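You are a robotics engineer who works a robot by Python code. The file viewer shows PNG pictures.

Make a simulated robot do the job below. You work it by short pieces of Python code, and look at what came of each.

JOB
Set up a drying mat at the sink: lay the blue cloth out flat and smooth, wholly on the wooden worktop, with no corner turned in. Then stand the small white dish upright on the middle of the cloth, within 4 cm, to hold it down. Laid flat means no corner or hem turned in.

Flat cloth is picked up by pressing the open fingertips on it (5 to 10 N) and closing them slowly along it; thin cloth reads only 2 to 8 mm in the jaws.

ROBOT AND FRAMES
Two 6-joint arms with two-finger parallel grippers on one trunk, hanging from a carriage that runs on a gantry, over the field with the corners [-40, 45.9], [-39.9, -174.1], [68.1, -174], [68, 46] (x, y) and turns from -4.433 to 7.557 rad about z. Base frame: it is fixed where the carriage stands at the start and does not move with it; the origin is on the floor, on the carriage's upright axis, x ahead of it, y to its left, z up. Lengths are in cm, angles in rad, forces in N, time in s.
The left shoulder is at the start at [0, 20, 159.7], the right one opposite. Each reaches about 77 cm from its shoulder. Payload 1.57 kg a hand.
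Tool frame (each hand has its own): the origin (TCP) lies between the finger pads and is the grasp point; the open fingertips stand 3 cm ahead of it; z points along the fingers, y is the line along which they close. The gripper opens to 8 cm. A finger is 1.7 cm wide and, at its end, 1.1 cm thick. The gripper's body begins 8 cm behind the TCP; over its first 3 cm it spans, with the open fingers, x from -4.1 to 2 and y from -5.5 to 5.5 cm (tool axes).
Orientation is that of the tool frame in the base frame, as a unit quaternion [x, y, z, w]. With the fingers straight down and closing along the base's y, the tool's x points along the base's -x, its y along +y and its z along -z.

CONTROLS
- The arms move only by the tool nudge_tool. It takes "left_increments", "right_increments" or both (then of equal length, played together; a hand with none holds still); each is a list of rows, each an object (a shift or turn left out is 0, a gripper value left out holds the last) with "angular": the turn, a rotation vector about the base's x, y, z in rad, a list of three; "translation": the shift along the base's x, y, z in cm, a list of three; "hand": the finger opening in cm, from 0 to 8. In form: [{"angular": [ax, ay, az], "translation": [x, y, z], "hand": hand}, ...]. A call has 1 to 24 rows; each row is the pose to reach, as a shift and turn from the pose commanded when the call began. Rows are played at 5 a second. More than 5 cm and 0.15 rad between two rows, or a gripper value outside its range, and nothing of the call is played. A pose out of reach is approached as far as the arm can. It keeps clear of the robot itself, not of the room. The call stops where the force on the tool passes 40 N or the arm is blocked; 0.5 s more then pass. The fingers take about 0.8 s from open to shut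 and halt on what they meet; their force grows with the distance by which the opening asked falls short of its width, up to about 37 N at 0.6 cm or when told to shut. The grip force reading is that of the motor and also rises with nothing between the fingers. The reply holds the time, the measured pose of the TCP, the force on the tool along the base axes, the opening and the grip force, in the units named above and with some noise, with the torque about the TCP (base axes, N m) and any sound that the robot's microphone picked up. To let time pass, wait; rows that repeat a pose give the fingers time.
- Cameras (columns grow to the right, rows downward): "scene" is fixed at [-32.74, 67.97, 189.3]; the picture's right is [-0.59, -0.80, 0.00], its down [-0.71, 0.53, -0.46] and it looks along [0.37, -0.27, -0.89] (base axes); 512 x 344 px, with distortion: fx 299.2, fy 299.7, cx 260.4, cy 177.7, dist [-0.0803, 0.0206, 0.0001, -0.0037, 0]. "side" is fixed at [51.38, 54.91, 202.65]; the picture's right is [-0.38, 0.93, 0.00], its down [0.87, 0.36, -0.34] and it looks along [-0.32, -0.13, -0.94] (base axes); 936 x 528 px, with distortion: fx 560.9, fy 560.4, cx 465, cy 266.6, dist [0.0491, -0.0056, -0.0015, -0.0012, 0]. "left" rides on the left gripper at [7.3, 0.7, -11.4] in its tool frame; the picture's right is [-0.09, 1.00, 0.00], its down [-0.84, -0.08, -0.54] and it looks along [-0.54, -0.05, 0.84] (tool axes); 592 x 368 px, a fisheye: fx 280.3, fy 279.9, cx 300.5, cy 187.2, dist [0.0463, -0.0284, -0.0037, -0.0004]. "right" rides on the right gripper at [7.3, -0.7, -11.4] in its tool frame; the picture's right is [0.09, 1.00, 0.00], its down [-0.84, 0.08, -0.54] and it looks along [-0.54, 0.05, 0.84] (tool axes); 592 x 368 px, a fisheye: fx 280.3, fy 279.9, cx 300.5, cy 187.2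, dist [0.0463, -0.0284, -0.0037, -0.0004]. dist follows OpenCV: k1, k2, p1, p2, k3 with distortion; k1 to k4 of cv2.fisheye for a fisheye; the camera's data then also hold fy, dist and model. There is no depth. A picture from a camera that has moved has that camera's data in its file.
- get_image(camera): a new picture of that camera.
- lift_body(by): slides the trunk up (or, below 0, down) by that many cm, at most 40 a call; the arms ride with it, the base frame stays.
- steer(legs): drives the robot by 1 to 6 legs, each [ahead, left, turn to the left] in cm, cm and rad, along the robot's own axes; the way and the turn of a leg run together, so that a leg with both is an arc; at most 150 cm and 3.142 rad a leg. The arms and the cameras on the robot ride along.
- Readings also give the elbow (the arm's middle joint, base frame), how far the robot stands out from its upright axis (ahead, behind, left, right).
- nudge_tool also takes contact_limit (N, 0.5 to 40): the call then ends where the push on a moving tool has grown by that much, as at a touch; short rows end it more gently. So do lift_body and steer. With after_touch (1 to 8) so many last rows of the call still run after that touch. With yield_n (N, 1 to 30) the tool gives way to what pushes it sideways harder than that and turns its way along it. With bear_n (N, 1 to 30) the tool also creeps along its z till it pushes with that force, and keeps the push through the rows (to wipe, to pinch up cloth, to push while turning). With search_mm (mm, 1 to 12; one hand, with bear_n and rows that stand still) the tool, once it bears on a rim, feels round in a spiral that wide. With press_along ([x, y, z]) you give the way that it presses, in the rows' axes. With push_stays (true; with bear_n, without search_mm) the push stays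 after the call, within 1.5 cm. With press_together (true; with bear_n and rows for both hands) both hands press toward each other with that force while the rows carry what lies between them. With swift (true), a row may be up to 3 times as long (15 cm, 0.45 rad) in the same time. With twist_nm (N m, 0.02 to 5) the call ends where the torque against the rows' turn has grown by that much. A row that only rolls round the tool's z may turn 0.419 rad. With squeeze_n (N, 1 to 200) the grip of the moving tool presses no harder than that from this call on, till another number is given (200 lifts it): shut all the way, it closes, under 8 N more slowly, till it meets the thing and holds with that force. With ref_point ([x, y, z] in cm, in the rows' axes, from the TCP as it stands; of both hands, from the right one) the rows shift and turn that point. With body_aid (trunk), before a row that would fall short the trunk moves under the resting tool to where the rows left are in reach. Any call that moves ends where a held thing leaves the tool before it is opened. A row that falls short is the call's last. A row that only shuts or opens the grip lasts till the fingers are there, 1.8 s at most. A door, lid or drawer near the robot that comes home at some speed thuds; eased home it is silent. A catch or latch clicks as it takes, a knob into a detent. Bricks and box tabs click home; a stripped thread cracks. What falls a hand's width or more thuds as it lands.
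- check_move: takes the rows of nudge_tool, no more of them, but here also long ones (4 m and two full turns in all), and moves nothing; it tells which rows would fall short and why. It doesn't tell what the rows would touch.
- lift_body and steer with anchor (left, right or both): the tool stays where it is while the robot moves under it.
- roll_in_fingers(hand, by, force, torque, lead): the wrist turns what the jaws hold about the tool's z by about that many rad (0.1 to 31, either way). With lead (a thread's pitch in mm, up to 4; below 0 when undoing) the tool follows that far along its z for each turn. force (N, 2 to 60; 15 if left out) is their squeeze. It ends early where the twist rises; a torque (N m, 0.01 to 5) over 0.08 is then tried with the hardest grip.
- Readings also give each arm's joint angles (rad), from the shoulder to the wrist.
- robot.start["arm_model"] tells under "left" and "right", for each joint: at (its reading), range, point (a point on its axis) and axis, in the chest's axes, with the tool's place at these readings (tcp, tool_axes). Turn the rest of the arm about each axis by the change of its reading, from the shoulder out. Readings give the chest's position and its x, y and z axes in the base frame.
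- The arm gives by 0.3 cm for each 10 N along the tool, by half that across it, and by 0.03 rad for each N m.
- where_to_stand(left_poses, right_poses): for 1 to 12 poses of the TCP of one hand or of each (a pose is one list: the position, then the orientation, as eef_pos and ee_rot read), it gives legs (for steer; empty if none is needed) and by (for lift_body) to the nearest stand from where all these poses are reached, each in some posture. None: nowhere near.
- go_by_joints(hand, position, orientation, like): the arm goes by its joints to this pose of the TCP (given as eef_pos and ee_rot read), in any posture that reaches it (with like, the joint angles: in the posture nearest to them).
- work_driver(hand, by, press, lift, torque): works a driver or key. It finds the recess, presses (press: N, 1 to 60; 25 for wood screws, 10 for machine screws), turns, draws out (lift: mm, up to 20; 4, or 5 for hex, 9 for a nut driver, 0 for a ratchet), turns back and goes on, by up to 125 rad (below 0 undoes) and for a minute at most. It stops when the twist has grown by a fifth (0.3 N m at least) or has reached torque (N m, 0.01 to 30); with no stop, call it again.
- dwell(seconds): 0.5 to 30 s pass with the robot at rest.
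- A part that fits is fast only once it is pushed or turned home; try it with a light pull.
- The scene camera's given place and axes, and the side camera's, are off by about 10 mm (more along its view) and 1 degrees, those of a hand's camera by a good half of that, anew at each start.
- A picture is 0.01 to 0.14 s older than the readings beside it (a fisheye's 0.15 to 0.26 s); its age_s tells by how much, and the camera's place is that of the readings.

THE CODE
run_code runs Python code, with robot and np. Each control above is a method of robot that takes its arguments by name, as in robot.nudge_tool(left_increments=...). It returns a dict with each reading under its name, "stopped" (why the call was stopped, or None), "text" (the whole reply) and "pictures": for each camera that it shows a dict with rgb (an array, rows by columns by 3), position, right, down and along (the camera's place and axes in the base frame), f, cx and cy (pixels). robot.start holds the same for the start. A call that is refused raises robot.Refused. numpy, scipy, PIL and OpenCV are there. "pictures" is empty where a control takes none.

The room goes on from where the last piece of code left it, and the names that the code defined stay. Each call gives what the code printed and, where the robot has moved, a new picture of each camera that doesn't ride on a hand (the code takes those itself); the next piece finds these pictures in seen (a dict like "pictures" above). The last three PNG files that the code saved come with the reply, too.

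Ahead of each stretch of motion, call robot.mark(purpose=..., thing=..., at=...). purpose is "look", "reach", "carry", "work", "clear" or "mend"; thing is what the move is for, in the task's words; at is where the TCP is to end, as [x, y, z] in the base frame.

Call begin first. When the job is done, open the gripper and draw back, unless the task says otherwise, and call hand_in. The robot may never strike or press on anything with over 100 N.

Request:
begin()

```text
The code runs in /workdir/runs/start0.
t: 0.0
left_eef_pos: [32.1, 19.94, 99.84]
left_ee_rot: [0.001, 0.969, 0.0, 0.248]
left_force: [-0.3, 0.5, -0.7]
left_torque: [0.04, 0.0, 0.01]
left_width: 8.0
left_finger_force: 0.0
left_joint angles: [0.0, -0.126, 0.0, 1.428, 0.0, -0.803, 0.0]
left_elbow: [-0.75, 19.86, 129.09]
right_eef_pos: [33.66, 0.88, 100.08]
right_ee_rot: [0.001, 1.0, 0.0, 0.0]
right_force: [-0.7, -0.2, 0.1]
right_torque: [-0.02, -0.01, 0.01]
right_width: 7.99
right_finger_force: 0.1
right_joint angles: [-0.555, 0.703, 0.0, 0.257, 0.0, -0.96, 0.553]
right_elbow: [18.87, -8.16, 138.71]
trunk travel left (down, up): [-59.6, 4.0]
robot x, y, heading: [0.33, 0.2, -0.001]
stands out: [38.6, 9.4, 26.3, 28.6]
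chest position: [0.02, 0.04, 159.7]
chest axes: [[1.0, 0.0, 0.0], [0.0, 1.0, 0.0], [0.0, 0.0, 1.0]]
at 0 s; pictures: scene, side
```

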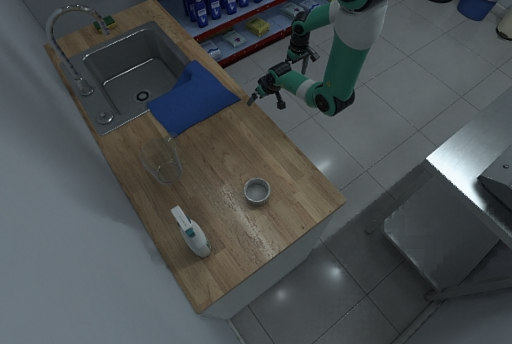

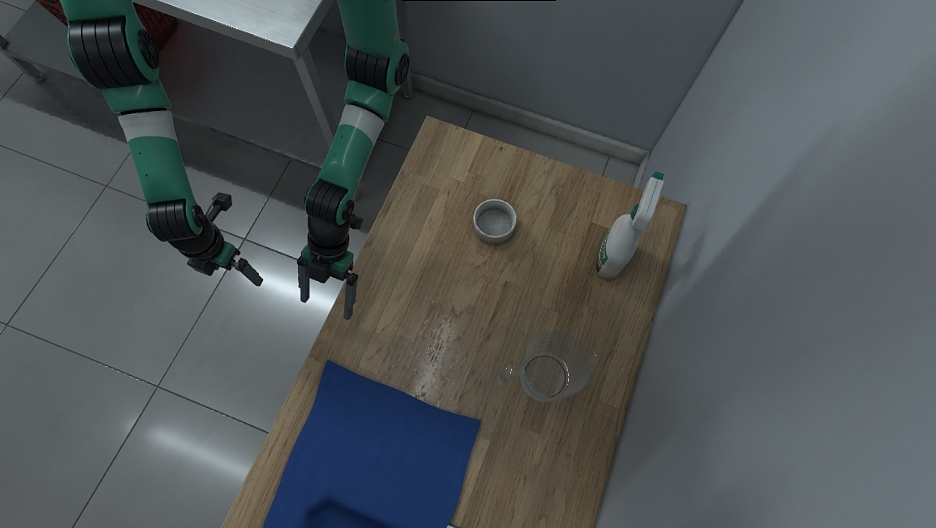

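```python
from PIL import Image
import cv2, json
print(robot.start.keys())
for k,v in robot.start['pictures'].items():
    print(k,{a:(b if a!='rgb' else b.shape) for a,b in v.items()})
def save(p,name,crop=None,s=1):
    im=Image.fromarray(p['rgb'] if isinstance(p,dict) else p)
    if crop: im=im.crop(crop)
    if s!=1: im=im.resize((int(im.width*s),int(im.height*s)),Image.BICUBIC)
    im.save(name)
P0=robot.start['pictures']
save(P0['scene'],'a.png',(40,0,360,330),3.5)
L=robot.get_image(camera='left'); R=robot.get_image(camera='right')
print(L.keys())
print({a:(b if a!='rgb' else b.shape) for a,b in L['pictures']['left'].items()})
save(L['pictures']['left'],'l.png',None,2);save(R['pictures']['right'],'r.png',None,2)
print(robot.start['arm_model'])
```

```text
dict_keys(['stopped', 'text', 't', 'left_eef_pos', 'left_ee_rot', 'left_force', 'left_torque', 'left_width', 'left_finger_force', 'left_joint angles', 'left_elbow', 'right_eef_pos', 'right_ee_rot', 'right_force', 'right_torque', 'right_width', 'right_finger_force', 'right_joint angles', 'right_elbow', 'trunk travel left (down, up)', 'robot x, y, heading', 'stands out', 'chest position', 'chest axes', 'pictures', 'arm_model'])
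scene {'position': array([-32.74,  67.97, 189.3 ]), 'right': array([-0.5949, -0.8038,  0.    ]), 'down': array([-0.7147,  0.529 , -0.4576]), 'along': array([ 0.3678, -0.2722, -0.8892]), 'f': 299.2, 'cx': 260.4, 'cy': 177.7, 'fy': 299.7, 'dist': array([-0.0803,  0.0206,  0.0001, -0.0037,  0.    ]), 'model': 'radial', 'age_s': 0.027, 'rgb': (344, 512, 3)}
right {'position': array([ 26.24,   0.18, 111.45]), 'right': array([-9.290e-02,  9.957e-01,  7.000e-04]), 'down': array([0.8364, 0.0776, 0.5426]), 'along': array([ 0.5401,  0.0509, -0.84  ]), 'f': 280.3, 'cx': 300.5, 'cy': 187.2, 'fy': 279.9, 'dist': array([ 0.0463, -0.0284, -0.0037, -0.0004]), 'model': 'fisheye', 'age_s': 0.179, 'rgb': (368, 592, 3)}
left {'position': array([ 20.19,  20.51, 106.55]), 'right': array([0.0805, 0.9957, 0.0446]), 'down': array([ 0.4744, -0.0777,  0.8769]), 'along': array([ 0.8766, -0.0495, -0.4787]), 'f': 280.3, 'cx': 300.5, 'cy': 187.2, 'fy': 279.9, 'dist': array([ 0.0463, -0.0284, -0.0037, -0.0004]), 'model': 'fisheye', 'age_s': 0.233, 'rgb': (368, 592, 3)}
side {'position': array([ 51.38,  54.91, 202.65]), 'right': array([-0.3783,  0.9257,  0.    ]), 'down': array([ 0.8696,  0.3554, -0.3427]), 'along': array([-0.3173, -0.1297, -0.9394]), 'f': 560.9, 'cx': 465.0, 'cy': 266.6, 'fy': 560.4, 'dist': array([ 0.0491, -0.0056, -0.0015, -0.0012,  0.    ]), 'model': 'radial', 'age_s': 0.028, 'rgb': (528, 936, 3)}
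dict_keys(['stopped', 'text', 'taken', 'pictures'])
{'position': array([ 20.19,  20.51, 106.55]), 'right': array([0.0805, 0.9957, 0.0446]), 'down': array([ 0.4744, -0.0777,  0.8769]), 'along': array([ 0.8766, -0.0495, -0.4787]), 'f': 280.3, 'cx': 300.5, 'cy': 187.2, 'fy': 279.9, 'dist': array([ 0.0463, -0.0284, -0.0037, -0.0004]), 'model': 'fisheye', 'age_s': 0.233, 'rgb': (368, 592, 3)}
{'left': {'at': [0.0, -0.12566, 0.0, 1.42785, 0.0, -0.80215, -0.00017], 'range': [[-1.8675, 1.8675], [-1.15192, 2.16421], [0.0, 0.0], [0.03491, 2.56563], [-2.86234, 2.86234], [-0.95993, 2.00713], [-3.00197, 3.00197]], 'point': [[0.0, 19.96, 9.52], [0.0, 19.96, 0.0], [-1.14, 19.96, -9.01], [-0.48, 19.96, -30.47], [5.89, 19.96, -35.69], [21.3, 19.96, -39.93], [24.66, 19.96, -46.07]], 'axis': [[0.0, 0.0, 1.0], [0.0, -1.0, 0.0], [0.0, 0.0, 0.0], [0.0, -1.0, 0.0], [-0.9641, 0.0, 0.2654], [0.0001, -1.0, 0.0], [-0.4795, 0.0, 0.8775]], 'slides': [False, False, False, False, False, False, False], 'tcp': [32.09, 19.96, -59.67], 'tool_axes': [[-0.8775, 0.0001, -0.4795], [0.0001, 1.0, 0.0], [0.4795, 0.0, -0.8775]]}, 'right': {'at': [-0.55414, 0.70407, 0.0, 0.25587, 0.00017, -0.95993, 0.55379], 'range': [[-1.8675, 1.8675], [-1.15192, 2.16421], [0.0, 0.0], [0.03491, 2.56563], [-2.86234, 2.86234], [-0.95993, 2.00713], [-3.00197, 3.00197]], 'point': [[0.0, -19.96, 9.52], [0.0, -19.96, 0.0], [5.0, -16.86, -6.92], [18.84, -8.3, -20.92], [22.45, -6.06, -27.97], [33.59, 0.83, -37.14], [33.59, 0.83, -44.14]], 'axis': [[0.0, 0.0, -1.0], [0.5262, -0.8503, 0.0], [0.0, 0.0, 0.0], [0.5262, -0.8503, 0.0], [0.6966, 0.4311, -0.5734], [0.5262, -0.8504, -0.0001], [0.0001, 0.0002, -1.0]], 'slides': [False, False, False, False, False, False, False], 'tcp': [33.59, 0.83, -59.64], 'tool_axes': [[-1.0, -0.0003, -0.0001], [-0.0003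, 1.0, 0.0002], [0.0001, 0.0002, -1.0]]}}
at 0 s; pictures: a.png, l.png, r.png
```

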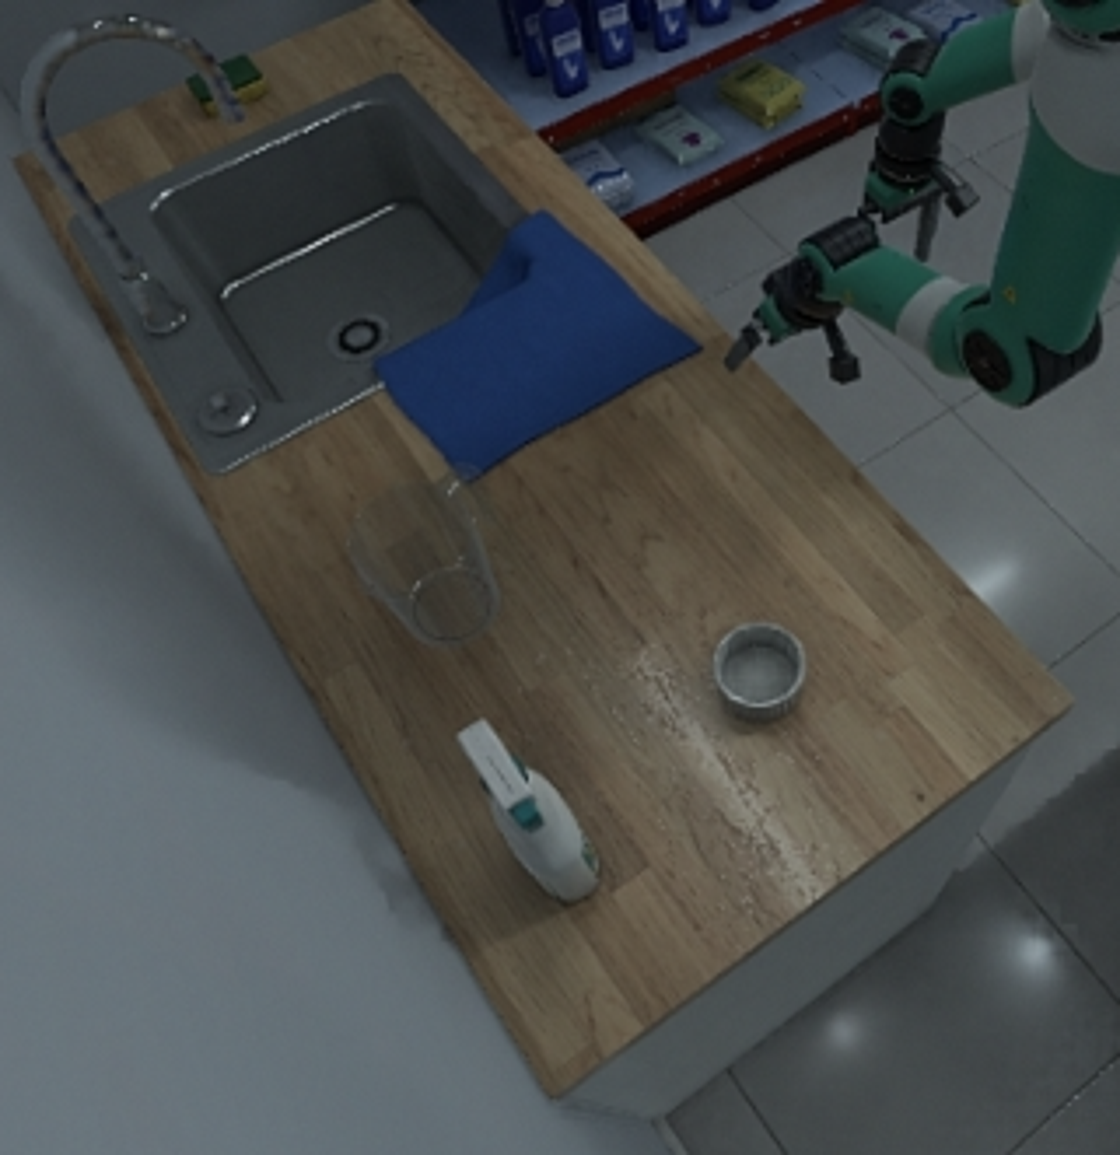

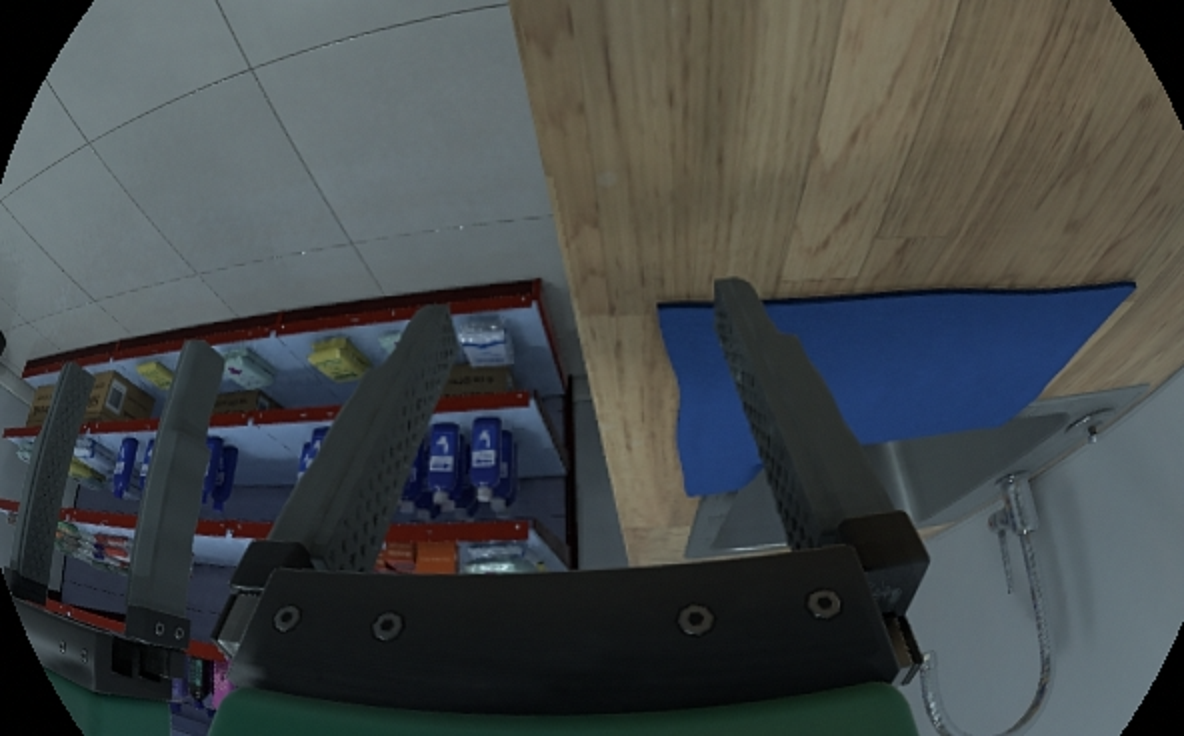

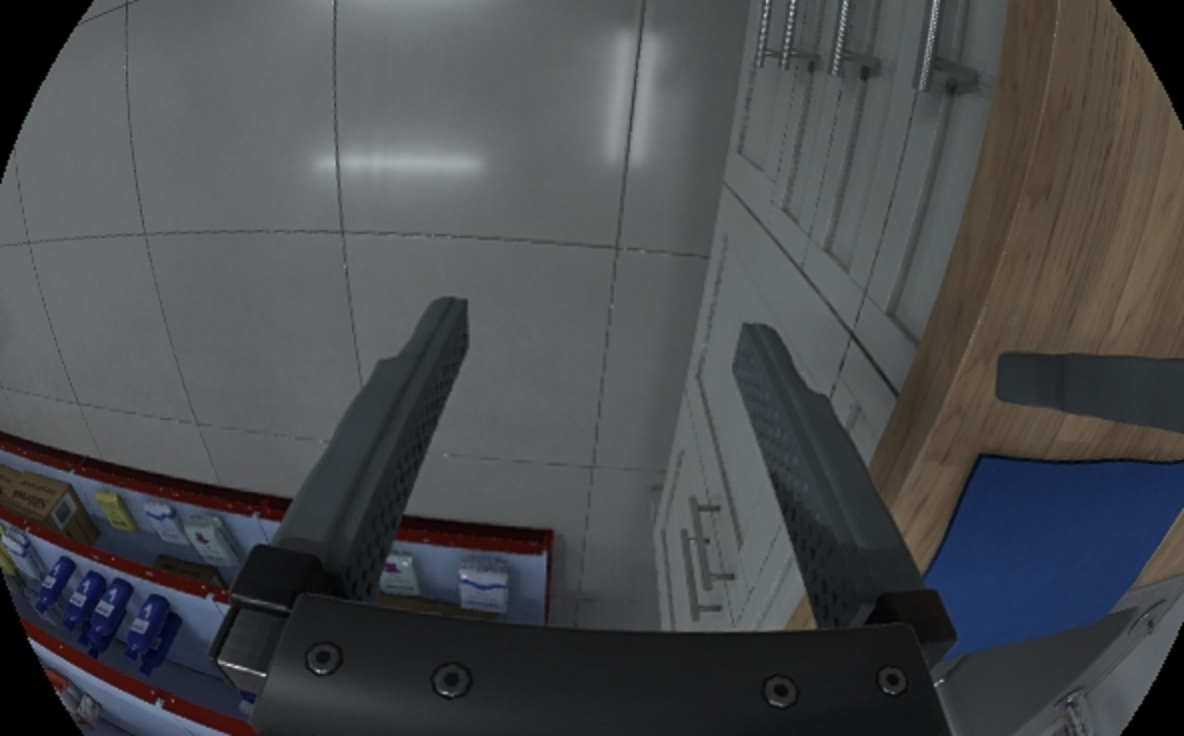

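```python
def K(p): return np.array([[p['f'],0,p['cx']],[0,p['fy'],p['cy']],[0,0,1.]])
def ray(p,uv):
    uv=np.array(uv,float).reshape(-1,1,2)
    if p['model']=='fisheye': n=cv2.fisheye.undistortPoints(uv,K(p),np.array(p['dist'],float))
    else: n=cv2.undistortPointsIter(uv,K(p),np.array(p['dist'],float),None,None,(3,100,1e-9))
    n=n.reshape(-1,2)
    d=n[:,:1]*p['right']+n[:,1:]*p['down']+p['along']
    d/=np.linalg.norm(d,axis=1,keepdims=True)
    return d if len(d)>1 else d[0]
def onz(p,uv,z):
    d=ray(p,uv); o=np.array(p['position'])
    if d.ndim==1: return o+d*(z-o[2])/d[2]
    return o+d*((z-o[2])/d[:,2])[:,None]
def proj(p,X):
    X=np.array(X,float).reshape(-1,3)-p['position']
    C=np.stack([X@p['right'],X@p['down'],X@p['along']],1)
    if p['model']=='fisheye':
        r=np.hypot(C[:,0],C[:,1]); th=np.arctan2(r,C[:,2]); k=p['dist']
        td=th*(1+k[0]*th**2+k[1]*th**4+k[2]*th**6+k[3]*th**8)
        s=td/np.maximum(r,1e-9)
        return np.stack([p['f']*C[:,0]*s+p['cx'],p['fy']*C[:,1]*s+p['cy']],1)
    return cv2.projectPoints(C,np.zeros(3),np.zeros(3),K(p),np.array(p['dist'],float))[0].reshape(-1,2)
def tri(obs):
    A=np.zeros((3,3));b=np.zeros(3)
    for p,uv in obs:
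        d=ray(p,uv);M=np.eye(3)-np.outer(d,d);A+=M;b+=M@p['position']
    X=np.linalg.solve(A,b)
    return X.round(2),[round(float(np.linalg.norm(np.cross(X-p['position'],ray(p,uv)))),2) for p,uv in obs]
sc,sd=P0['scene'],P0['side']; l0=L['pictures']['left']; r0=R['pictures']['right']
def A(x,y): return (40+x/3.5-.36,y/3.5-.36)
print('cloth near front',tri([(sc,A(702,348)),(sd,(328,360)),(l0,(658/2,304/2)),(r0,(981/2,455/2))]))
print('  fixed',tri([(sc,A(702,348)),(sd,(328,360))]),' hand',tri([(l0,(658/2,304/2)),(r0,(981/2,455/2))]))
print('cloth near back',tri([(sc,A(471,481)),(sd,(481,420)),(l0,(1135/2,284/2))]))
print('top corner front',tri([(sc,A(1073,704)),(sd,(427,116))]))
print('top corner back',tri([(sc,A(554,1097)),(sd,(687,205))]))
print('dish rim ctr',tri([(sc,A(759,665)),(sd,(495,218))]))
print('jug base',tri([(sc,A(452,605)),(sd,(544,376))]))
print('cloth far front',tri([(sc,A(546,210)),(l0,(688/2,496/2))]))
save(sd,'a.png',(220,80,720,528),2.5)
```

```text
cloth near front (array([42.35, 22.37, 91.64]), [0.65, 0.39, 0.7, 0.37])
  fixed (array([42.5 , 22.53, 92.39]), [0.34, 0.34])  hand (array([41.77, 22.25, 91.72]), [0.42, 0.42])
cloth near back (array([42.12, 54.41, 91.3 ]), [0.66, 0.53, 0.4])
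top corner front (array([-17.84,  17.53,  90.24]), [0.67, 0.67])
top corner back (array([-18.06,  79.87,  90.89]), [0.73, 0.73])
dish rim ctr (array([ 3.  , 42.49, 95.7 ]), [0.64, 0.64])
jug base (array([29.36, 63.39, 91.94]), [0.8, 0.8])
cloth far front (array([75.93, 25.44, 91.16]), [0.22, 0.22])
at 0 s; pictures: a.png
```

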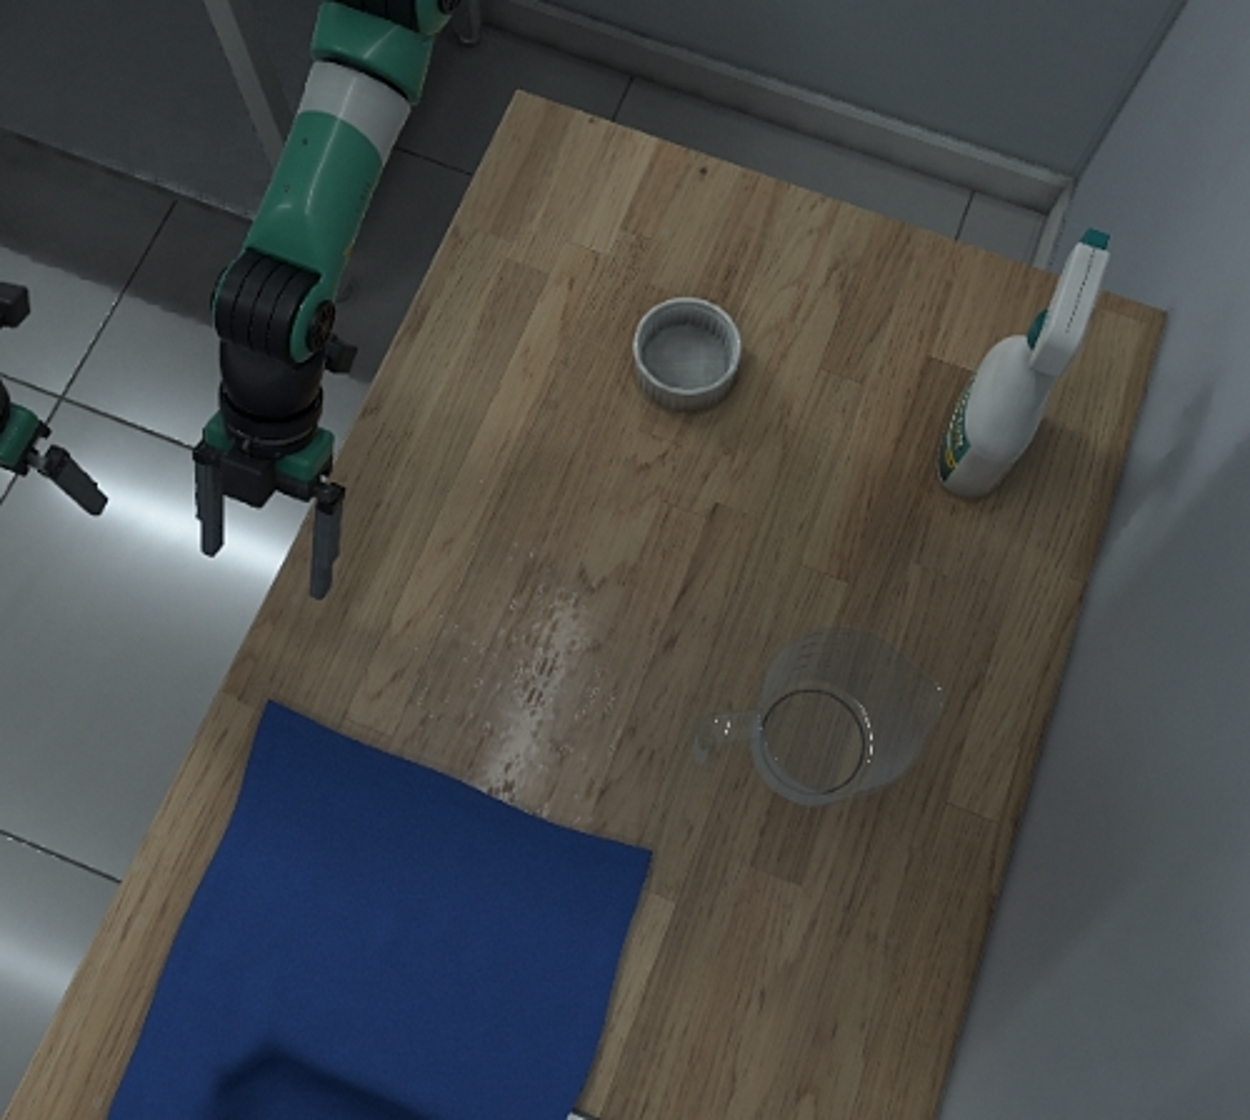

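```python
def ortho(p,z=91,xr=(-25,115),yr=(10,90),s=9,gain=1.5):
    xs=np.arange(xr[0],xr[1],1/s); ys=np.arange(yr[1],yr[0],-1/s)
    X,Y=np.meshgrid(xs,ys)
    pts=np.stack([X.ravel(),Y.ravel(),np.full(X.size,z)],1)
    C=pts-p['position']; C=np.stack([C@p['right'],C@p['down'],C@p['along']],1)
    if p['model']=='fisheye': uv=proj(p,pts)
    else:
        x=C[:,0]/C[:,2];y=C[:,1]/C[:,2];r2=x*x+y*y;k1,k2,p1,p2,k3=p['dist']
        f=1+k1*r2+k2*r2*r2
        uv=np.stack([(x*f+2*p1*x*y+p2*(r2+2*x*x))*p['f']+p['cx'],(y*f+p1*(r2+2*y*y)+2*p2*x*y)*p['fy']+p['cy']],1)
    uv=uv.reshape(X.shape+(2,)).astype(np.float32)
    im=cv2.remap(p['rgb'],uv[...,0],uv[...,1],cv2.INTER_CUBIC)
    im=np.clip(im*gain,0,255).astype(np.uint8).copy()
    ov=im.copy()
    for x in range(int(np.ceil(xr[0]/10))*10,int(xr[1]),10):
        u=int(round((x-xr[0])*s)); cv2.line(ov,(u,0),(u,im.shape[0]),(255,255,0),1); cv2.putText(im,str(x),(u+2,12),0,.45,(255,255,0),1);cv2.putText(ov,str(x),(u+2,12),0,.45,(255,255,0),1)
    for y in range(int(np.ceil(yr[0]/10))*10,int(yr[1]),10):
        v=int(round((yr[1]-y)*s)); cv2.line(ov,(0,v),(im.shape[1],v),(255,255,0),1); cv2.putText(im,str(y),(2,v-2),0,.45,(255,255,0),1);cv2.putText(ov,str(y),(2,v-2),0,.45,(255,255,0),1)
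    return cv2.addWeighted(im,.7,ov,.3,0)
save(ortho(sc),'a.png');save(ortho(sd),'b.png');save(ortho(l0),'c.png')
```

```text
at 0 s; pictures: a.png, b.png, c.png
```

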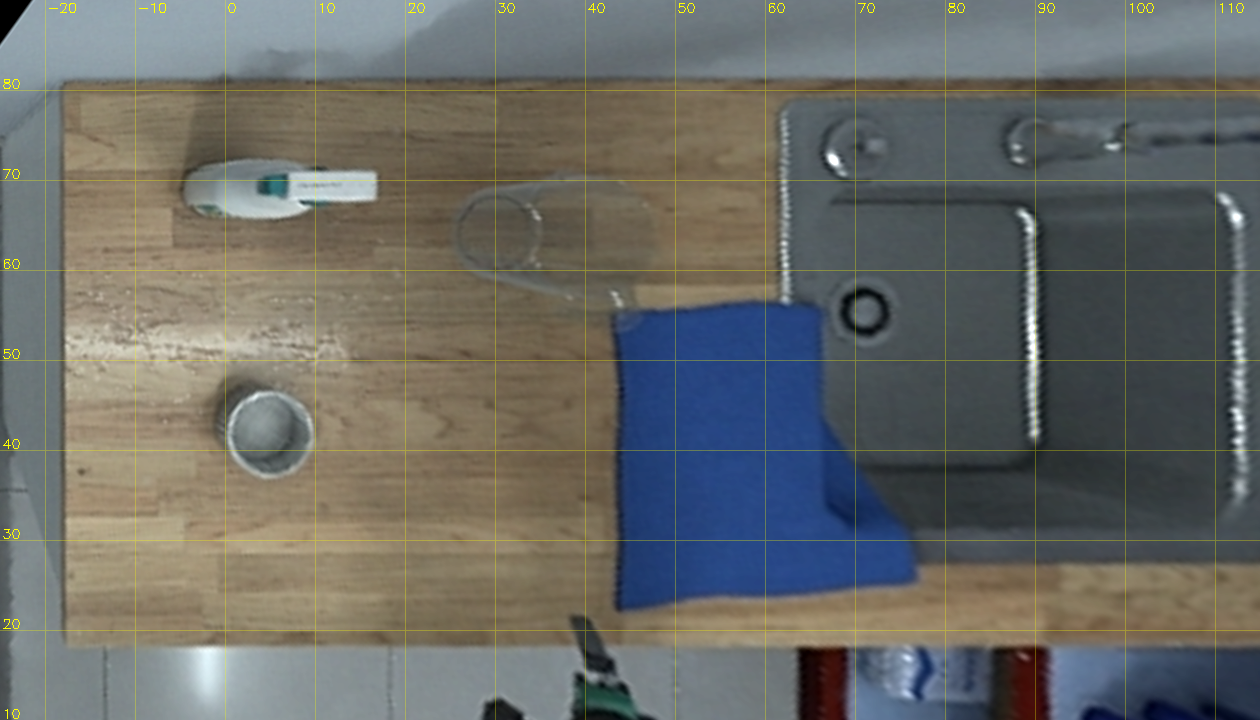

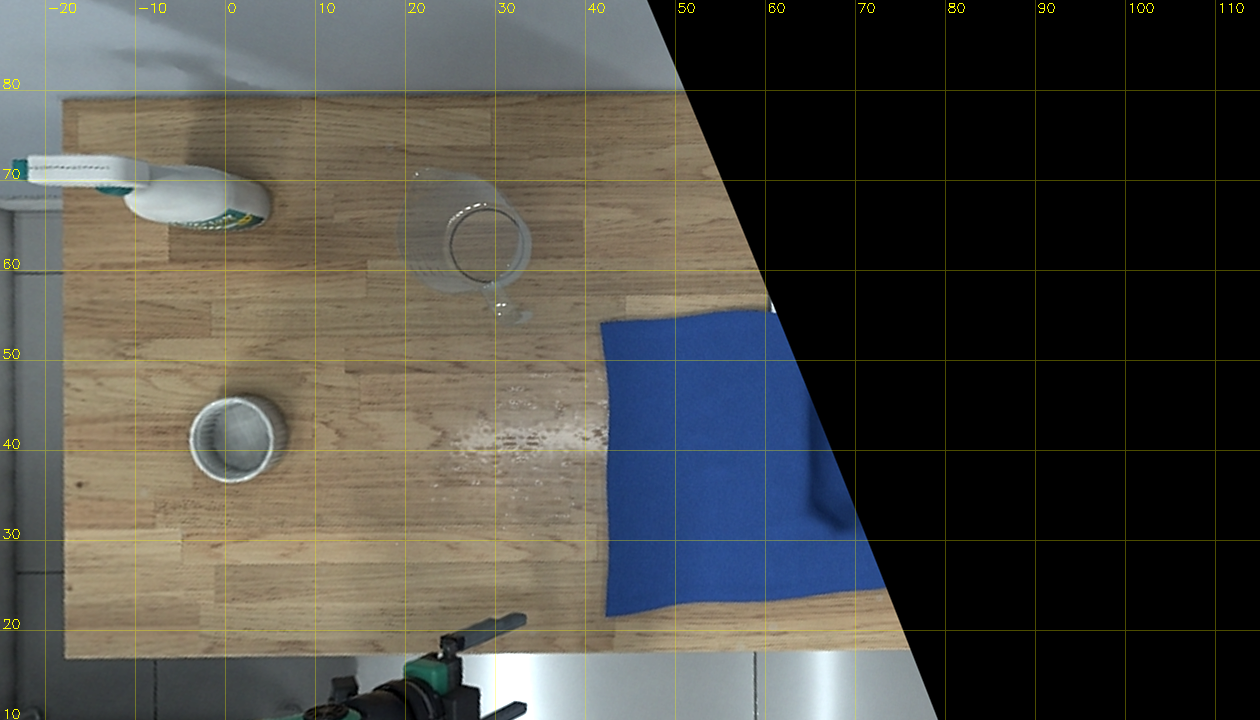

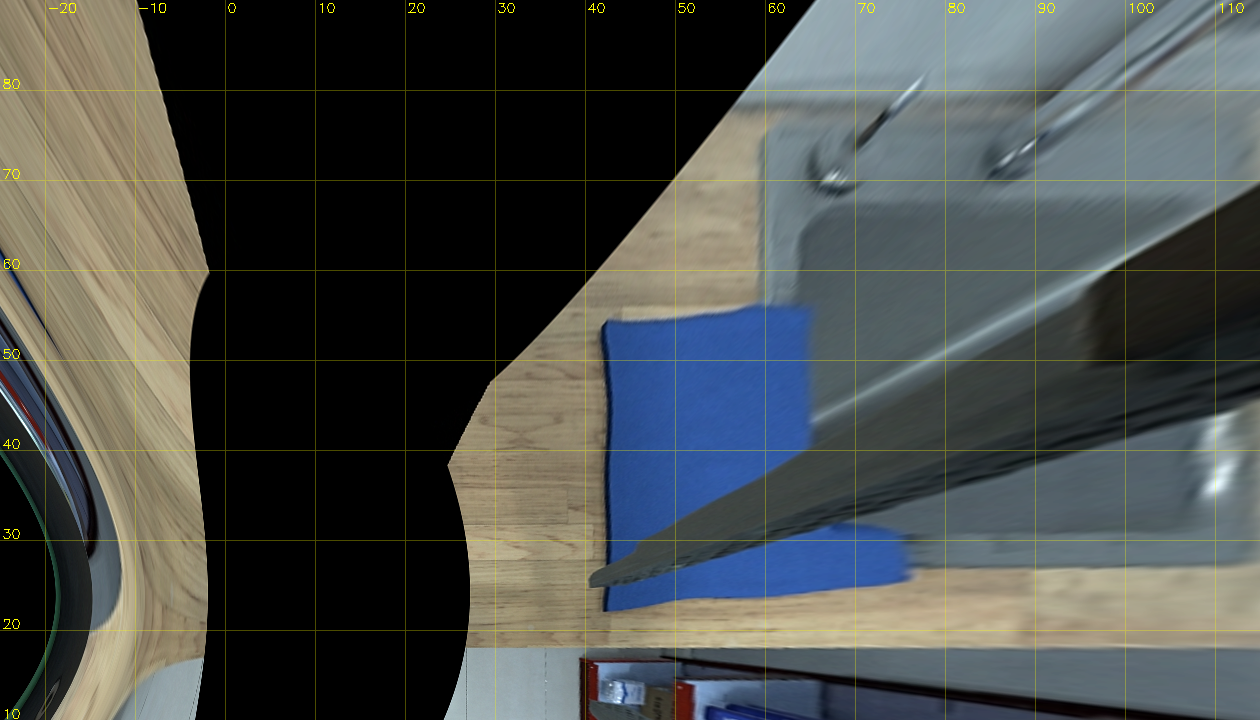

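```python
from scipy.spatial.transform import Rotation as Rot
from scipy.optimize import least_squares
AM=robot.start['arm_model']
def fk(h,q):
    m=AM[h]; Rr=np.eye(3); t=np.zeros(3); pts=[]
    for i in range(7):
        a=np.array(m['axis'][i]); p=np.array(m['point'][i])
        pts.append(Rr@p+t)
        if np.linalg.norm(a)<.5: continue
        Ri=Rot.from_rotvec(a/np.linalg.norm(a)*(q[i]-m['at'][i])).as_matrix()
        t=Rr@(p-Ri@p)+t; Rr=Rr@Ri
    return Rr@np.array(m['tcp'])+t, Rr@np.array(m['tool_axes']).T, pts
IDX=[0,1,3,4,5,6]
def ik(h,p,Rm,q0):
    rg=np.array(AM[h]['range'])[IDX]
    def full(x):
        q=np.zeros(7);q[IDX]=x;return q
    def f(x):
        a,b,_=fk(h,full(x)); return np.r_[a-p,30*Rot.from_matrix(b@Rm.T).as_rotvec()]
    s=least_squares(f,np.clip(np.array(q0)[IDX],rg[:,0]+1e-4,rg[:,1]-1e-4),bounds=(rg[:,0],rg[:,1]),max_nfev=40)
    return full(s.x),np.linalg.norm(s.fun),np.min(np.minimum(s.x-rg[:,0],rg[:,1]-s.x))
RD=np.diag([-1.,1,-1])
def Rl(lean,yaw=0): return Rot.from_rotvec([0,0,yaw]).as_matrix()@Rot.from_rotvec([0,-lean,0]).as_matrix()@RD
print(Rot.from_matrix(Rl(.5)).as_quat())
np.set_printoptions(precision=2,suppress=True,linewidth=160)
def test(cx,cy,lift,lean,verbose=False):
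    ch=np.array([cx,cy,159.7+lift]); worst=9;err=0;travel=0
    Rm=Rl(lean)
    for h,y in (('left',46),('right',28.5)):
        q=np.array([0,.3,0,.8,0,-.6,0.]);qp=None
        for x,dy in ((44.5,0),(37,-1),(30,-1.5),(22.5,-1.5)):
            p=np.array([x,y+dy,91.6])-3*Rm[:,2]
            q,e,m=ik(h,p-ch,Rm,q); worst=min(worst,m);err=max(err,e)
            if qp is not None: travel+=np.abs(q-qp).sum()
            qp=q
            if verbose: print(h,x,q,round(e,2),fk(h,q)[2][3]+ch)
    return round(err,2),round(worst,2),round(travel,2)
for lean in (.3,.4,.5):
  for cx,cy in ((0,37),(4,37),(4,32),(8,30),(4,26)):
    print(lean,cx,cy,[(lf,)+test(cx,cy,lf,lean) for lf in (0,-3,-6)])
def B(x,y): return (220+x/2.5-.3,80+y/2.5-.3)
print('handle',tri([(sc,A(470,470)),(sd,B(703,745))]))
print('spout',tri([(sc,A(362,580)),(sd,B(940,690))]))
```

```text
[0.         0.96891242 0.         0.24740396]
0.3 0 37 [(0, np.float64(6.51), np.float64(0.0), np.float64(5.25)), (-3, np.float64(9.18), np.float64(0.0), np.float64(5.03)), (-6, np.float64(3.28), np.float64(0.0), np.float64(5.76))]
0.3 4 37 [(0, np.float64(7.59), np.float64(0.0), np.float64(6.39)), (-3, np.float64(1.56), np.float64(0.0), np.float64(5.86)), (-6, np.float64(3.45), np.float64(0.0), np.float64(4.79))]
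0.3 4 32 [(0, np.float64(8.11), np.float64(0.0), np.float64(6.53)), (-3, np.float64(8.77), np.float64(0.0), np.float64(5.39)), (-6, np.float64(4.07), np.float64(0.0), np.float64(4.86))]
0.3 8 30 [(0, np.float64(6.18), np.float64(0.0), np.float64(5.71)), (-3, np.float64(3.15), np.float64(0.0), np.float64(5.43)), (-6, np.float64(5.09), np.float64(0.0), np.float64(4.9))]
0.3 4 26 [(0, np.float64(8.77), np.float64(0.0), np.float64(8.11)), (-3, np.float64(6.38), np.float64(0.0), np.float64(4.41)), (-6, np.float64(8.68), np.float64(0.0), np.float64(4.05))]
0.4 0 37 [(0, np.float64(6.37), np.float64(0.0), np.float64(7.23)), (-3, np.float64(9.09), np.float64(0.0), np.float64(7.0)), (-6, np.float64(1.78), np.float64(0.0), np.float64(5.56))]
0.4 4 37 [(0, np.float64(7.17), np.float64(0.0), np.float64(7.85)), (-3, np.float64(0.59), np.float64(0.0), np.float64(6.12)), (-6, np.float64(2.32), np.float64(0.0), np.float64(5.17))]
0.4 4 32 [(0, np.float64(7.67), np.float64(0.0), np.float64(8.14)), (-3, np.float64(1.27), np.float64(0.0), np.float64(6.47)), (-6, np.float64(3.1), np.float64(0.0), np.float64(5.22))]
0.4 8 30 [(0, np.float64(5.6), np.float64(0.0), np.float64(6.56)), (-3, np.float64(2.83), np.float64(0.0), np.float64(5.95)), (-6, np.float64(4.65), np.float64(0.0), np.float64(5.34))]
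0.4 4 26 [(0, np.float64(4.16), np.float64(0.0), np.float64(5.25)), (-3, np.float64(6.08), np.float64(0.0), np.float64(4.7)), (-6, np.float64(4.38), np.float64(0.0), np.float64(4.97))]
0.5 0 37 [(0, np.float64(5.77), np.float64(0.0), np.float64(8.11)), (-3, np.float64(8.49), np.float64(0.0), np.float64(8.07)), (-6, np.float64(0.63), np.float64(0.0), np.float64(5.94))]
0.5 4 37 [(0, np.float64(6.34), np.float64(0.0), np.float64(8.56)), (-3, np.float64(0.19), np.float64(0.0), np.float64(6.58)), (-6, np.float64(1.72), np.float64(0.0), np.float64(5.81))]
0.5 4 32 [(0, np.float64(5.06), np.float64(0.0), np.float64(7.34)), (-3, np.float64(0.9), np.float64(0.0), np.float64(6.66)), (-6, np.float64(2.56), np.float64(0.0), np.float64(5.85))]
0.5 8 30 [(0, np.float64(4.68), np.float64(0.0), np.float64(7.47)), (-3, np.float64(2.93), np.float64(0.0), np.float64(6.78)), (-6, np.float64(4.61), np.float64(0.0), np.float64(6.1))]
0.5 4 26 [(0, np.float64(3.9), np.float64(0.0), np.float64(5.48)), (-3, np.float64(5.42), np.float64(0.0), np.float64(5.06)), (-6, np.float64(3.96), np.float64(0.0), np.float64(4.95))]
handle (array([ 34.75,  55.34, 103.3 ]), [0.44, 0.44])
spout (array([ 26.05,  69.28, 108.2 ]), [0.88, 0.88])
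at 0 s; pictures: none, as the robot has not moved
```

```python
U0=np.array([-0.48,-30.47]);F0=np.array([21.78,-9.46]);L1=np.linalg.norm(U0);L2=np.linalg.norm(F0)
aU0=np.arctan2(U0[0],-U0[1]);aF0=np.arctan2(F0[0],-F0[1])
def aik(h,p,z,ch,head=0):
    Rz=Rot.from_rotvec([0,0,-head]).as_matrix()
    w=Rz@(np.array(p)-22.5*z-ch)-np.array([0,19.96 if h=='left' else -19.96,0]); z=Rz@z
    yaw=np.arctan2(w[1],w[0]); r=np.hypot(w[0],w[1]); d=np.hypot(r,w[2])
    if d>=L1+L2: return None
    th=np.arctan2(r,-w[2]); aU=th-np.arccos((d*d+L1*L1-L2*L2)/(2*d*L1)); aF=th+np.arccos((d*d+L2*L2-L1*L1)/(2*d*L2))
    q2=aU-aU0-0.12566; q4=(aF-aU)-(aF0-aU0)+1.42785
    ph=q2+q4; a=np.array([np.sin(ph)*np.cos(yaw),np.sin(ph)*np.sin(yaw),-np.cos(ph)])
    return yaw,q2,q4,np.arccos(a@z),r
res=[]
for lean in (.3,.4,.5,.6,.7):
  best=[]
  z=Rl(lean)[:,2]
  for cx in range(-6,20,2):
   for cy in range(26,42,2):
    for lf in range(-12,5,1):
      m=9;rmin=99;ym=0
      for h,y in (('left',46),('right',28)):
        for x,dy in ((44.5,0),(37,-1),(30,-1.5),(26,-1.5),(22.5,-1.5)):
            s=aik(h,np.array([x,y+dy,91.6])-3*z,z,np.array([cx,cy,159.7+lf]))
            if s is None: m=-9;break
            m=min(m,s[2]-.2,.96-s[3],1.8-abs(s[0]));rmin=min(rmin,s[4]);ym=max(ym,abs(s[0]))
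      best.append((round(float(m),3),cx,cy,lf,round(float(rmin),1),round(float(ym),2)))
  best.sort(reverse=True); print(lean,best[:3]); print('    ',[b for b in best if b[5]<1.25][:4])
```

```text
0.3 [(0.023, 12, 36, 2, 10.9, 1.32), (0.022, 14, 36, 3, 10.5, 1.49), (0.02, 16, 36, 4, 10.5, 1.67)]
     [(0.018, 10, 36, 1, 11.6, 1.16), (0.006, 8, 36, 0, 12.6, 1.02), (0.002, 10, 34, 1, 10.7, 1.19), (-0.012, 10, 38, 1, 9.8, 1.22)]
0.4 [(0.063, 8, 36, 1, 11.4, 1.19), (0.049, 10, 36, 2, 10.8, 1.35), (0.031, 12, 36, 3, 10.5, 1.52)]
     [(0.063, 8, 36, 1, 11.4, 1.19), (0.03, 8, 38, 1, 9.6, 1.24), (0.027, 6, 36, -1, 12.4, 1.05), (0.021, 8, 36, 0, 11.4, 1.19)]
0.5 [(0.063, 6, 36, 0, 11.3, 1.21), (0.058, 2, 36, -3, 13.3, 0.95), (0.056, 0, 36, -4, 14.7, 0.84)]
     [(0.063, 6, 36, 0, 11.3, 1.21), (0.058, 2, 36, -3, 13.3, 0.95), (0.056, 0, 36, -4, 14.7, 0.84), (0.047, 4, 36, -2, 12.2, 1.07)]
0.6 [(0.096, 0, 36, -4, 13.2, 0.96), (0.072, -2, 36, -6, 14.5, 0.85), (0.071, -4, 36, -7, 16.0, 0.76)]
     [(0.096, 0, 36, -4, 13.2, 0.96), (0.072, -2, 36, -6, 14.5, 0.85), (0.071, -4, 36, -7, 16.0, 0.76), (0.068, 2, 36, -3, 12.1, 1.08)]
0.7 [(0.128, -4, 36, -7, 14.5, 0.85), (0.105, -6, 36, -9, 16.0, 0.76), (0.101, -2, 36, -6, 13.2, 0.96)]
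     [(0.128, -4, 36, -7, 14.5, 0.85), (0.105, -6, 36, -9, 16.0, 0.76), (0.101, -2, 36, -6, 13.2, 0.96), (0.094, -4, 36, -8, 14.5, 0.85)]
at 0 s; pictures: none, as the robot has not moved
```

```python
S=dict(robot.start)
def upd(r,show=True):
    for k,v in r.items():
        if k not in('pictures',): S[k]=v
    if show: print(r['text'])
    return r
def pose(h): return np.array(S[h+'_eef_pos'],float),Rot.from_quat(S[h+'_ee_rot'])
def ease(n): 
    t=np.arange(1,n+1)/n; return .5-.5*np.cos(np.pi*t)
def rows_to(h,p,Rm=None,n=8,hand=None,via=None,prof=None):
    p0,R0=pose(h); d=np.array(p,float)-p0
    rv=np.zeros(3) if Rm is None else (Rot.from_matrix(Rm)*R0.inv()).as_rotvec()
    out=[]
    for s in (ease(n) if prof is None else prof):
        tr=d*s if via is None else 2*s*(1-s)*(np.array(via,float)-p0)+s*s*d
        r={'translation':[float(v) for v in tr],'angular':[float(v) for v in rv*s]}
        if hand is not None: r['hand']=float(S[h+'_width']+(hand-S[h+'_width'])*s) if s<1 else float(hand)
        if 'hand' in r: r['hand']=float(np.clip(r['hand'],0,8))
        out.append(r)
    return out
LEAN=.47; RM=Rl(LEAN); zt=RM[:,2]
for cx,cy,lf in ((7,36,0),(8,36,0),(7.5,36,0),(8,36,1),(9,36,1)):
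    print(cx,cy,lf)
    for h,y in (('left',45.5),('right',28)):
        print('  ',h,[np.round(aik(h,np.array([x,y+dy,94.3]),zt,np.array([cx,cy,159.7+lf])) or [0]*5,2)[[0,2,3]].tolist() for x,dy in ((44,0),(37,-.7),(30,-1.2),(23,-1.2))])
lr=rows_to('left',[34.5,9.5,99.8],RM,7); rr=rows_to('right',[34.5,-8,99.8],RM,7)
print(robot.check_move(left_increments=lr,right_increments=rr)['text'])
```

```text
7 36 0
   left [[-0.37, 0.53, 0.45], [-0.51, 0.98, 0.64], [-0.74, 1.18, 0.73], [-1.11, 1.29, 0.87]]
   right [[0.42, 0.43, 0.42], [0.52, 0.98, 0.64], [0.7, 1.2, 0.72], [1.08, 1.31, 0.85]]
8 36 0
   left [[-0.39, 0.64, 0.5], [-0.54, 1.02, 0.65], [-0.78, 1.2, 0.75], [-1.18, 1.3, 0.9]]
   right [[0.43, 0.57, 0.49], [0.54, 1.02, 0.65], [0.74, 1.22, 0.73], [1.15, 1.32, 0.88]]
7.5 36 0
   left [[-0.38, 0.59, 0.48], [-0.52, 1.0, 0.64], [-0.76, 1.19, 0.74], [-1.14, 1.3, 0.89]]
   right [[0.43, 0.51, 0.46], [0.53, 1.0, 0.64], [0.72, 1.21, 0.72], [1.11, 1.31, 0.86]]
8 36 1
   left [[-0.39, 0.4, 0.37], [-0.54, 0.92, 0.59], [-0.78, 1.12, 0.7], [-1.18, 1.22, 0.86]]
   right [[0, 0, 0], [0.54, 0.92, 0.59], [0.74, 1.14, 0.68], [1.15, 1.24, 0.84]]
9 36 1
   left [[-0.4, 0.56, 0.44], [-0.56, 0.96, 0.61], [-0.82, 1.14, 0.72], [-1.25, 1.23, 0.89]]
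   right [[0.45, 0.47, 0.42], [0.56, 0.96, 0.61], [0.78, 1.16, 0.7], [1.23, 1.25, 0.87]]
right hand would fall short: row 2, 3, 4, 5, 6, 7 (row 2: joint 3 at its end (1 is at the shoulder); short by 1.3 cm and 0.07 rad; another posture of the arm reaches the last pose; with body_aid the robot looks for a place from which the rows are in reach)
at 0 s; pictures: scene, side
```

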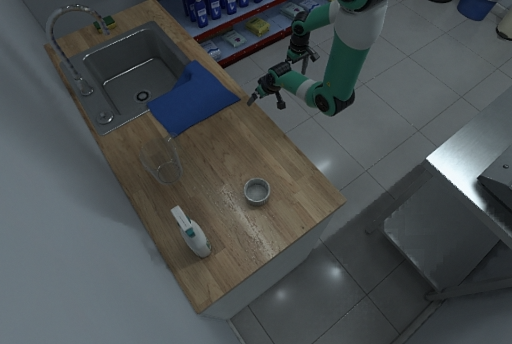

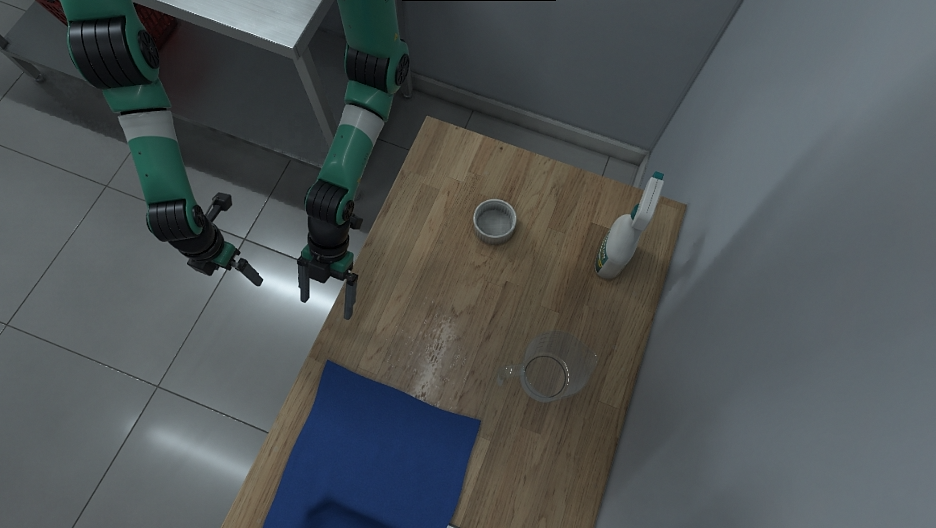

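```python
def audit(h,rows,ch=None):
    p0,R0=pose(h); ch=np.array(S['chest position']) if ch is None else ch
    for r in rows:
        p=p0+r.get('translation',[0,0,0]); Rm=(Rot.from_rotvec(r.get('angular',[0,0,0]))*R0).as_matrix()
        s=aik(h,p,Rm[:,2],ch,S['robot x, y, heading'][2]); print(h,p,None if s is None else np.round(s,2))
audit('right',rr);audit('left',lr)
```

```text
right [ 33.7    0.44 100.07] [ 0.55  0.59  0.5   1.07 38.93]
right [ 33.82  -0.79 100.03] [ 0.54  0.46  0.74  1.13 37.14]
right [33.99 -2.57 99.97] [ 0.53  0.33  0.94  1.12 34.57]
right [34.17 -4.55 99.91] [ 0.51  0.22  1.08  1.06 31.77]
right [34.34 -6.33 99.85] [ 0.48  0.14  1.16  0.97 29.31]
right [34.46 -7.56 99.81] [ 0.46  0.09  1.2   0.9  27.65]
right [34.5 -8.  99.8] [ 0.46  0.07  1.21  0.87 27.08]
left [32.22 19.42 99.84] [-0.03 -0.12  1.41  0.79 21.41]
left [32.55 17.97 99.83] [-0.09 -0.1   1.4   0.8  21.91]
left [33.03 15.88 99.82] [-0.18 -0.08  1.37  0.82 22.8 ]
left [33.57 13.56 99.82] [-0.27 -0.04  1.33  0.84 23.98]
left [34.05 11.47 99.81] [-0.34  0.    1.29  0.85 25.19]
left [34.38 10.02 99.8 ] [-0.39  0.04  1.25  0.86 26.1 ]
left [34.5  9.5 99.8] [-0.41  0.05  1.24  0.87 26.44]
at 0 s; pictures: none, as the robot has not moved
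```

```python
def rows_joint(h,p,Rm,n,hand=None):
    ch=np.array(S['chest position']); Rz=Rot.from_rotvec([0,0,S['robot x, y, heading'][2]]).as_matrix()
    q0=np.array(S[h+'_joint angles'],float)
    q1,e,m=ik(h,Rz.T@(np.array(p)-ch),Rz.T@Rm,q0*np.array([1,1,1,1,1,.7,1]))
    print(h,'q1',q1,'err',round(e,2),'margin',round(m,2))
    a0,b0,_=fk(h,q0); out=[]; p0,R0=pose(h)
    a1,b1,_=fk(h,q1); corr=(np.array(p)-p0)-Rz@(a1-a0)
    for s in ease(n):
        a,b,_=fk(h,q0+(q1-q0)*s)
        r={'translation':[float(v) for v in Rz@(a-a0)+corr*s],'angular':[float(v) for v in Rz@Rot.from_matrix(b@b0.T).as_rotvec()]}
        if hand is not None: r['hand']=float(np.clip(S[h+'_width']+(hand-S[h+'_width'])*s,0,8))
        out.append(r)
    return out
lr=rows_to('left',[35.5,9.5,99],RM,7); rr=rows_joint('right',[35.5,-8,99],RM,7)
audit('right',rr)
c=robot.check_move(left_increments=lr,right_increments=rr); print(c['text'])
if 'short' not in c['text'] or 'no row' in c['text'].lower():
    robot.mark(purpose='reach',thing='blue cloth',at=[43,45.5,99])
    upd(robot.nudge_tool(left_increments=lr,right_increments=rr))
```

```text
right q1 [-0.44  0.12  0.    1.11 -0.27 -0.82  0.58] err 0.0 margin 0.14
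right [33.95  0.51 99.69] None
right [34.66 -0.57 98.77] [ 0.53  0.6   0.41  0.93 37.93]
right [35.38 -2.25 97.91] [ 0.51  0.48  0.59  0.9  35.87]
right [35.78 -4.27 97.65] [ 0.49  0.35  0.78  0.87 33.24]
right [35.79 -6.17 98.06] [ 0.46  0.23  0.95  0.85 30.62]
right [35.6  -7.52 98.7 ] [ 0.45  0.15  1.07  0.83 28.69]
right [35.5 -8.  99. ] [ 0.44  0.12  1.11  0.82 27.98]
every row is in reach
t: 1.9
left_eef_pos: [35.61, 9.51, 99.14]
left_ee_rot: [-0.002, 0.972, 0.002, 0.236]
left_force: [0.1, 1.2, -0.5]
left_torque: [0.01, -0.01, -0.01]
left_width: 8.0
left_finger_force: 0.0
left_joint angles: [-0.393, 0.094, 0.0, 1.15, -0.246, -0.819, 0.525]
left_elbow: [5.64, 17.68, 129.97]
right_eef_pos: [35.47, -8.14, 98.81]
right_ee_rot: [-0.001, 0.973, 0.002, 0.231]
right_force: [-0.2, -0.3, -0.6]
right_torque: [0.01, 0.05, -0.02]
right_width: 7.99
right_finger_force: 0.1
right_joint angles: [-0.435, 0.115, 0.0, 1.114, -0.26, -0.813, 0.571]
right_elbow: [6.21, -16.81, 129.98]
left joints allow a turn about the tool's z of: [3.491, -2.443]
right joints allow a turn about the tool's z of: [2.443, -3.491]
trunk travel left (down, up): [-59.6, 4.0]
robot x, y, heading: [0.33, 0.2, -0.001]
stands out: [37.7, 9.4, 28.2, 28.3]
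chest position: [0.02, 0.04, 159.74]
chest axes: [[1.0, 0.0, 0.0], [0.0, 1.0, 0.0], [0.0, 0.0, 1.0]]
at 2 s; pictures: scene, side
```

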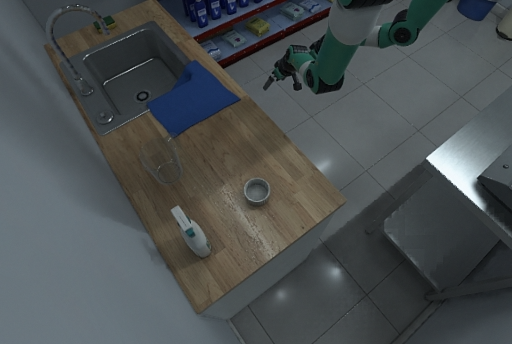

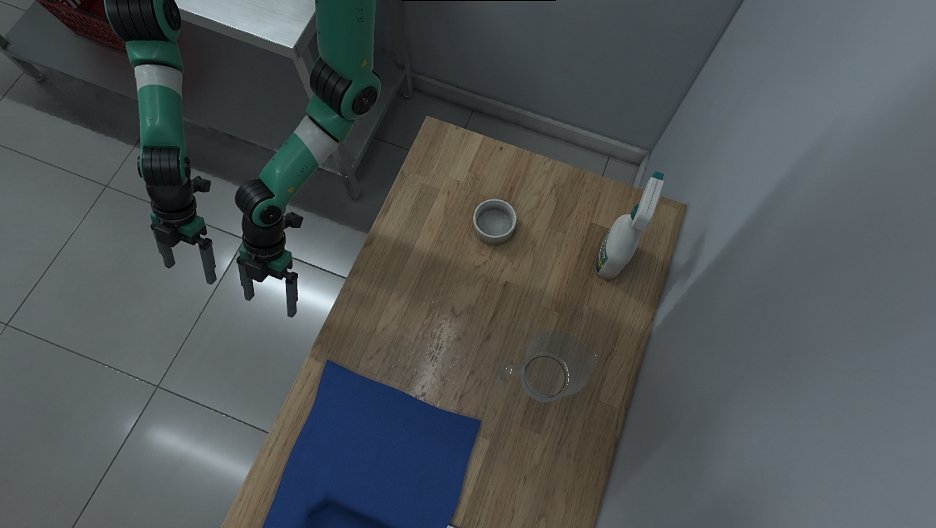

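```python
sd1=seen['side']; sc1=seen['scene']
l1=robot.get_image(camera='left')['pictures']['left']; r1=robot.get_image(camera='right')['pictures']['right']
def tips(h):
    p,R_=pose(h);M=R_.as_matrix();w=S[h+'_width']/2+.55
    return [p+3*M[:,2]+s*w*M[:,1] for s in(-1,1)]
def marked(p,pts,crop,s,gain=1.4):
    im=Image.fromarray(np.clip(p['rgb']*gain,0,255).astype(np.uint8)).crop(crop); im=np.array(im.resize((int(im.width*s),int(im.height*s)),Image.BICUBIC))
    if len(pts):
      for u,v in proj(p,pts): cv2.circle(im,(int((u+.5-crop[0])*s),int((v+.5-crop[1])*s)),3,(255,0,0),-1)
    return im
save(marked(sd1,tips('left')+tips('right'),(130,150,350,340),5),'a.png')
save(marked(l1,tips('left'),(0,0,592,368),2),'l.png')
```

```text
at 2 s; pictures: a.png, l.png
```

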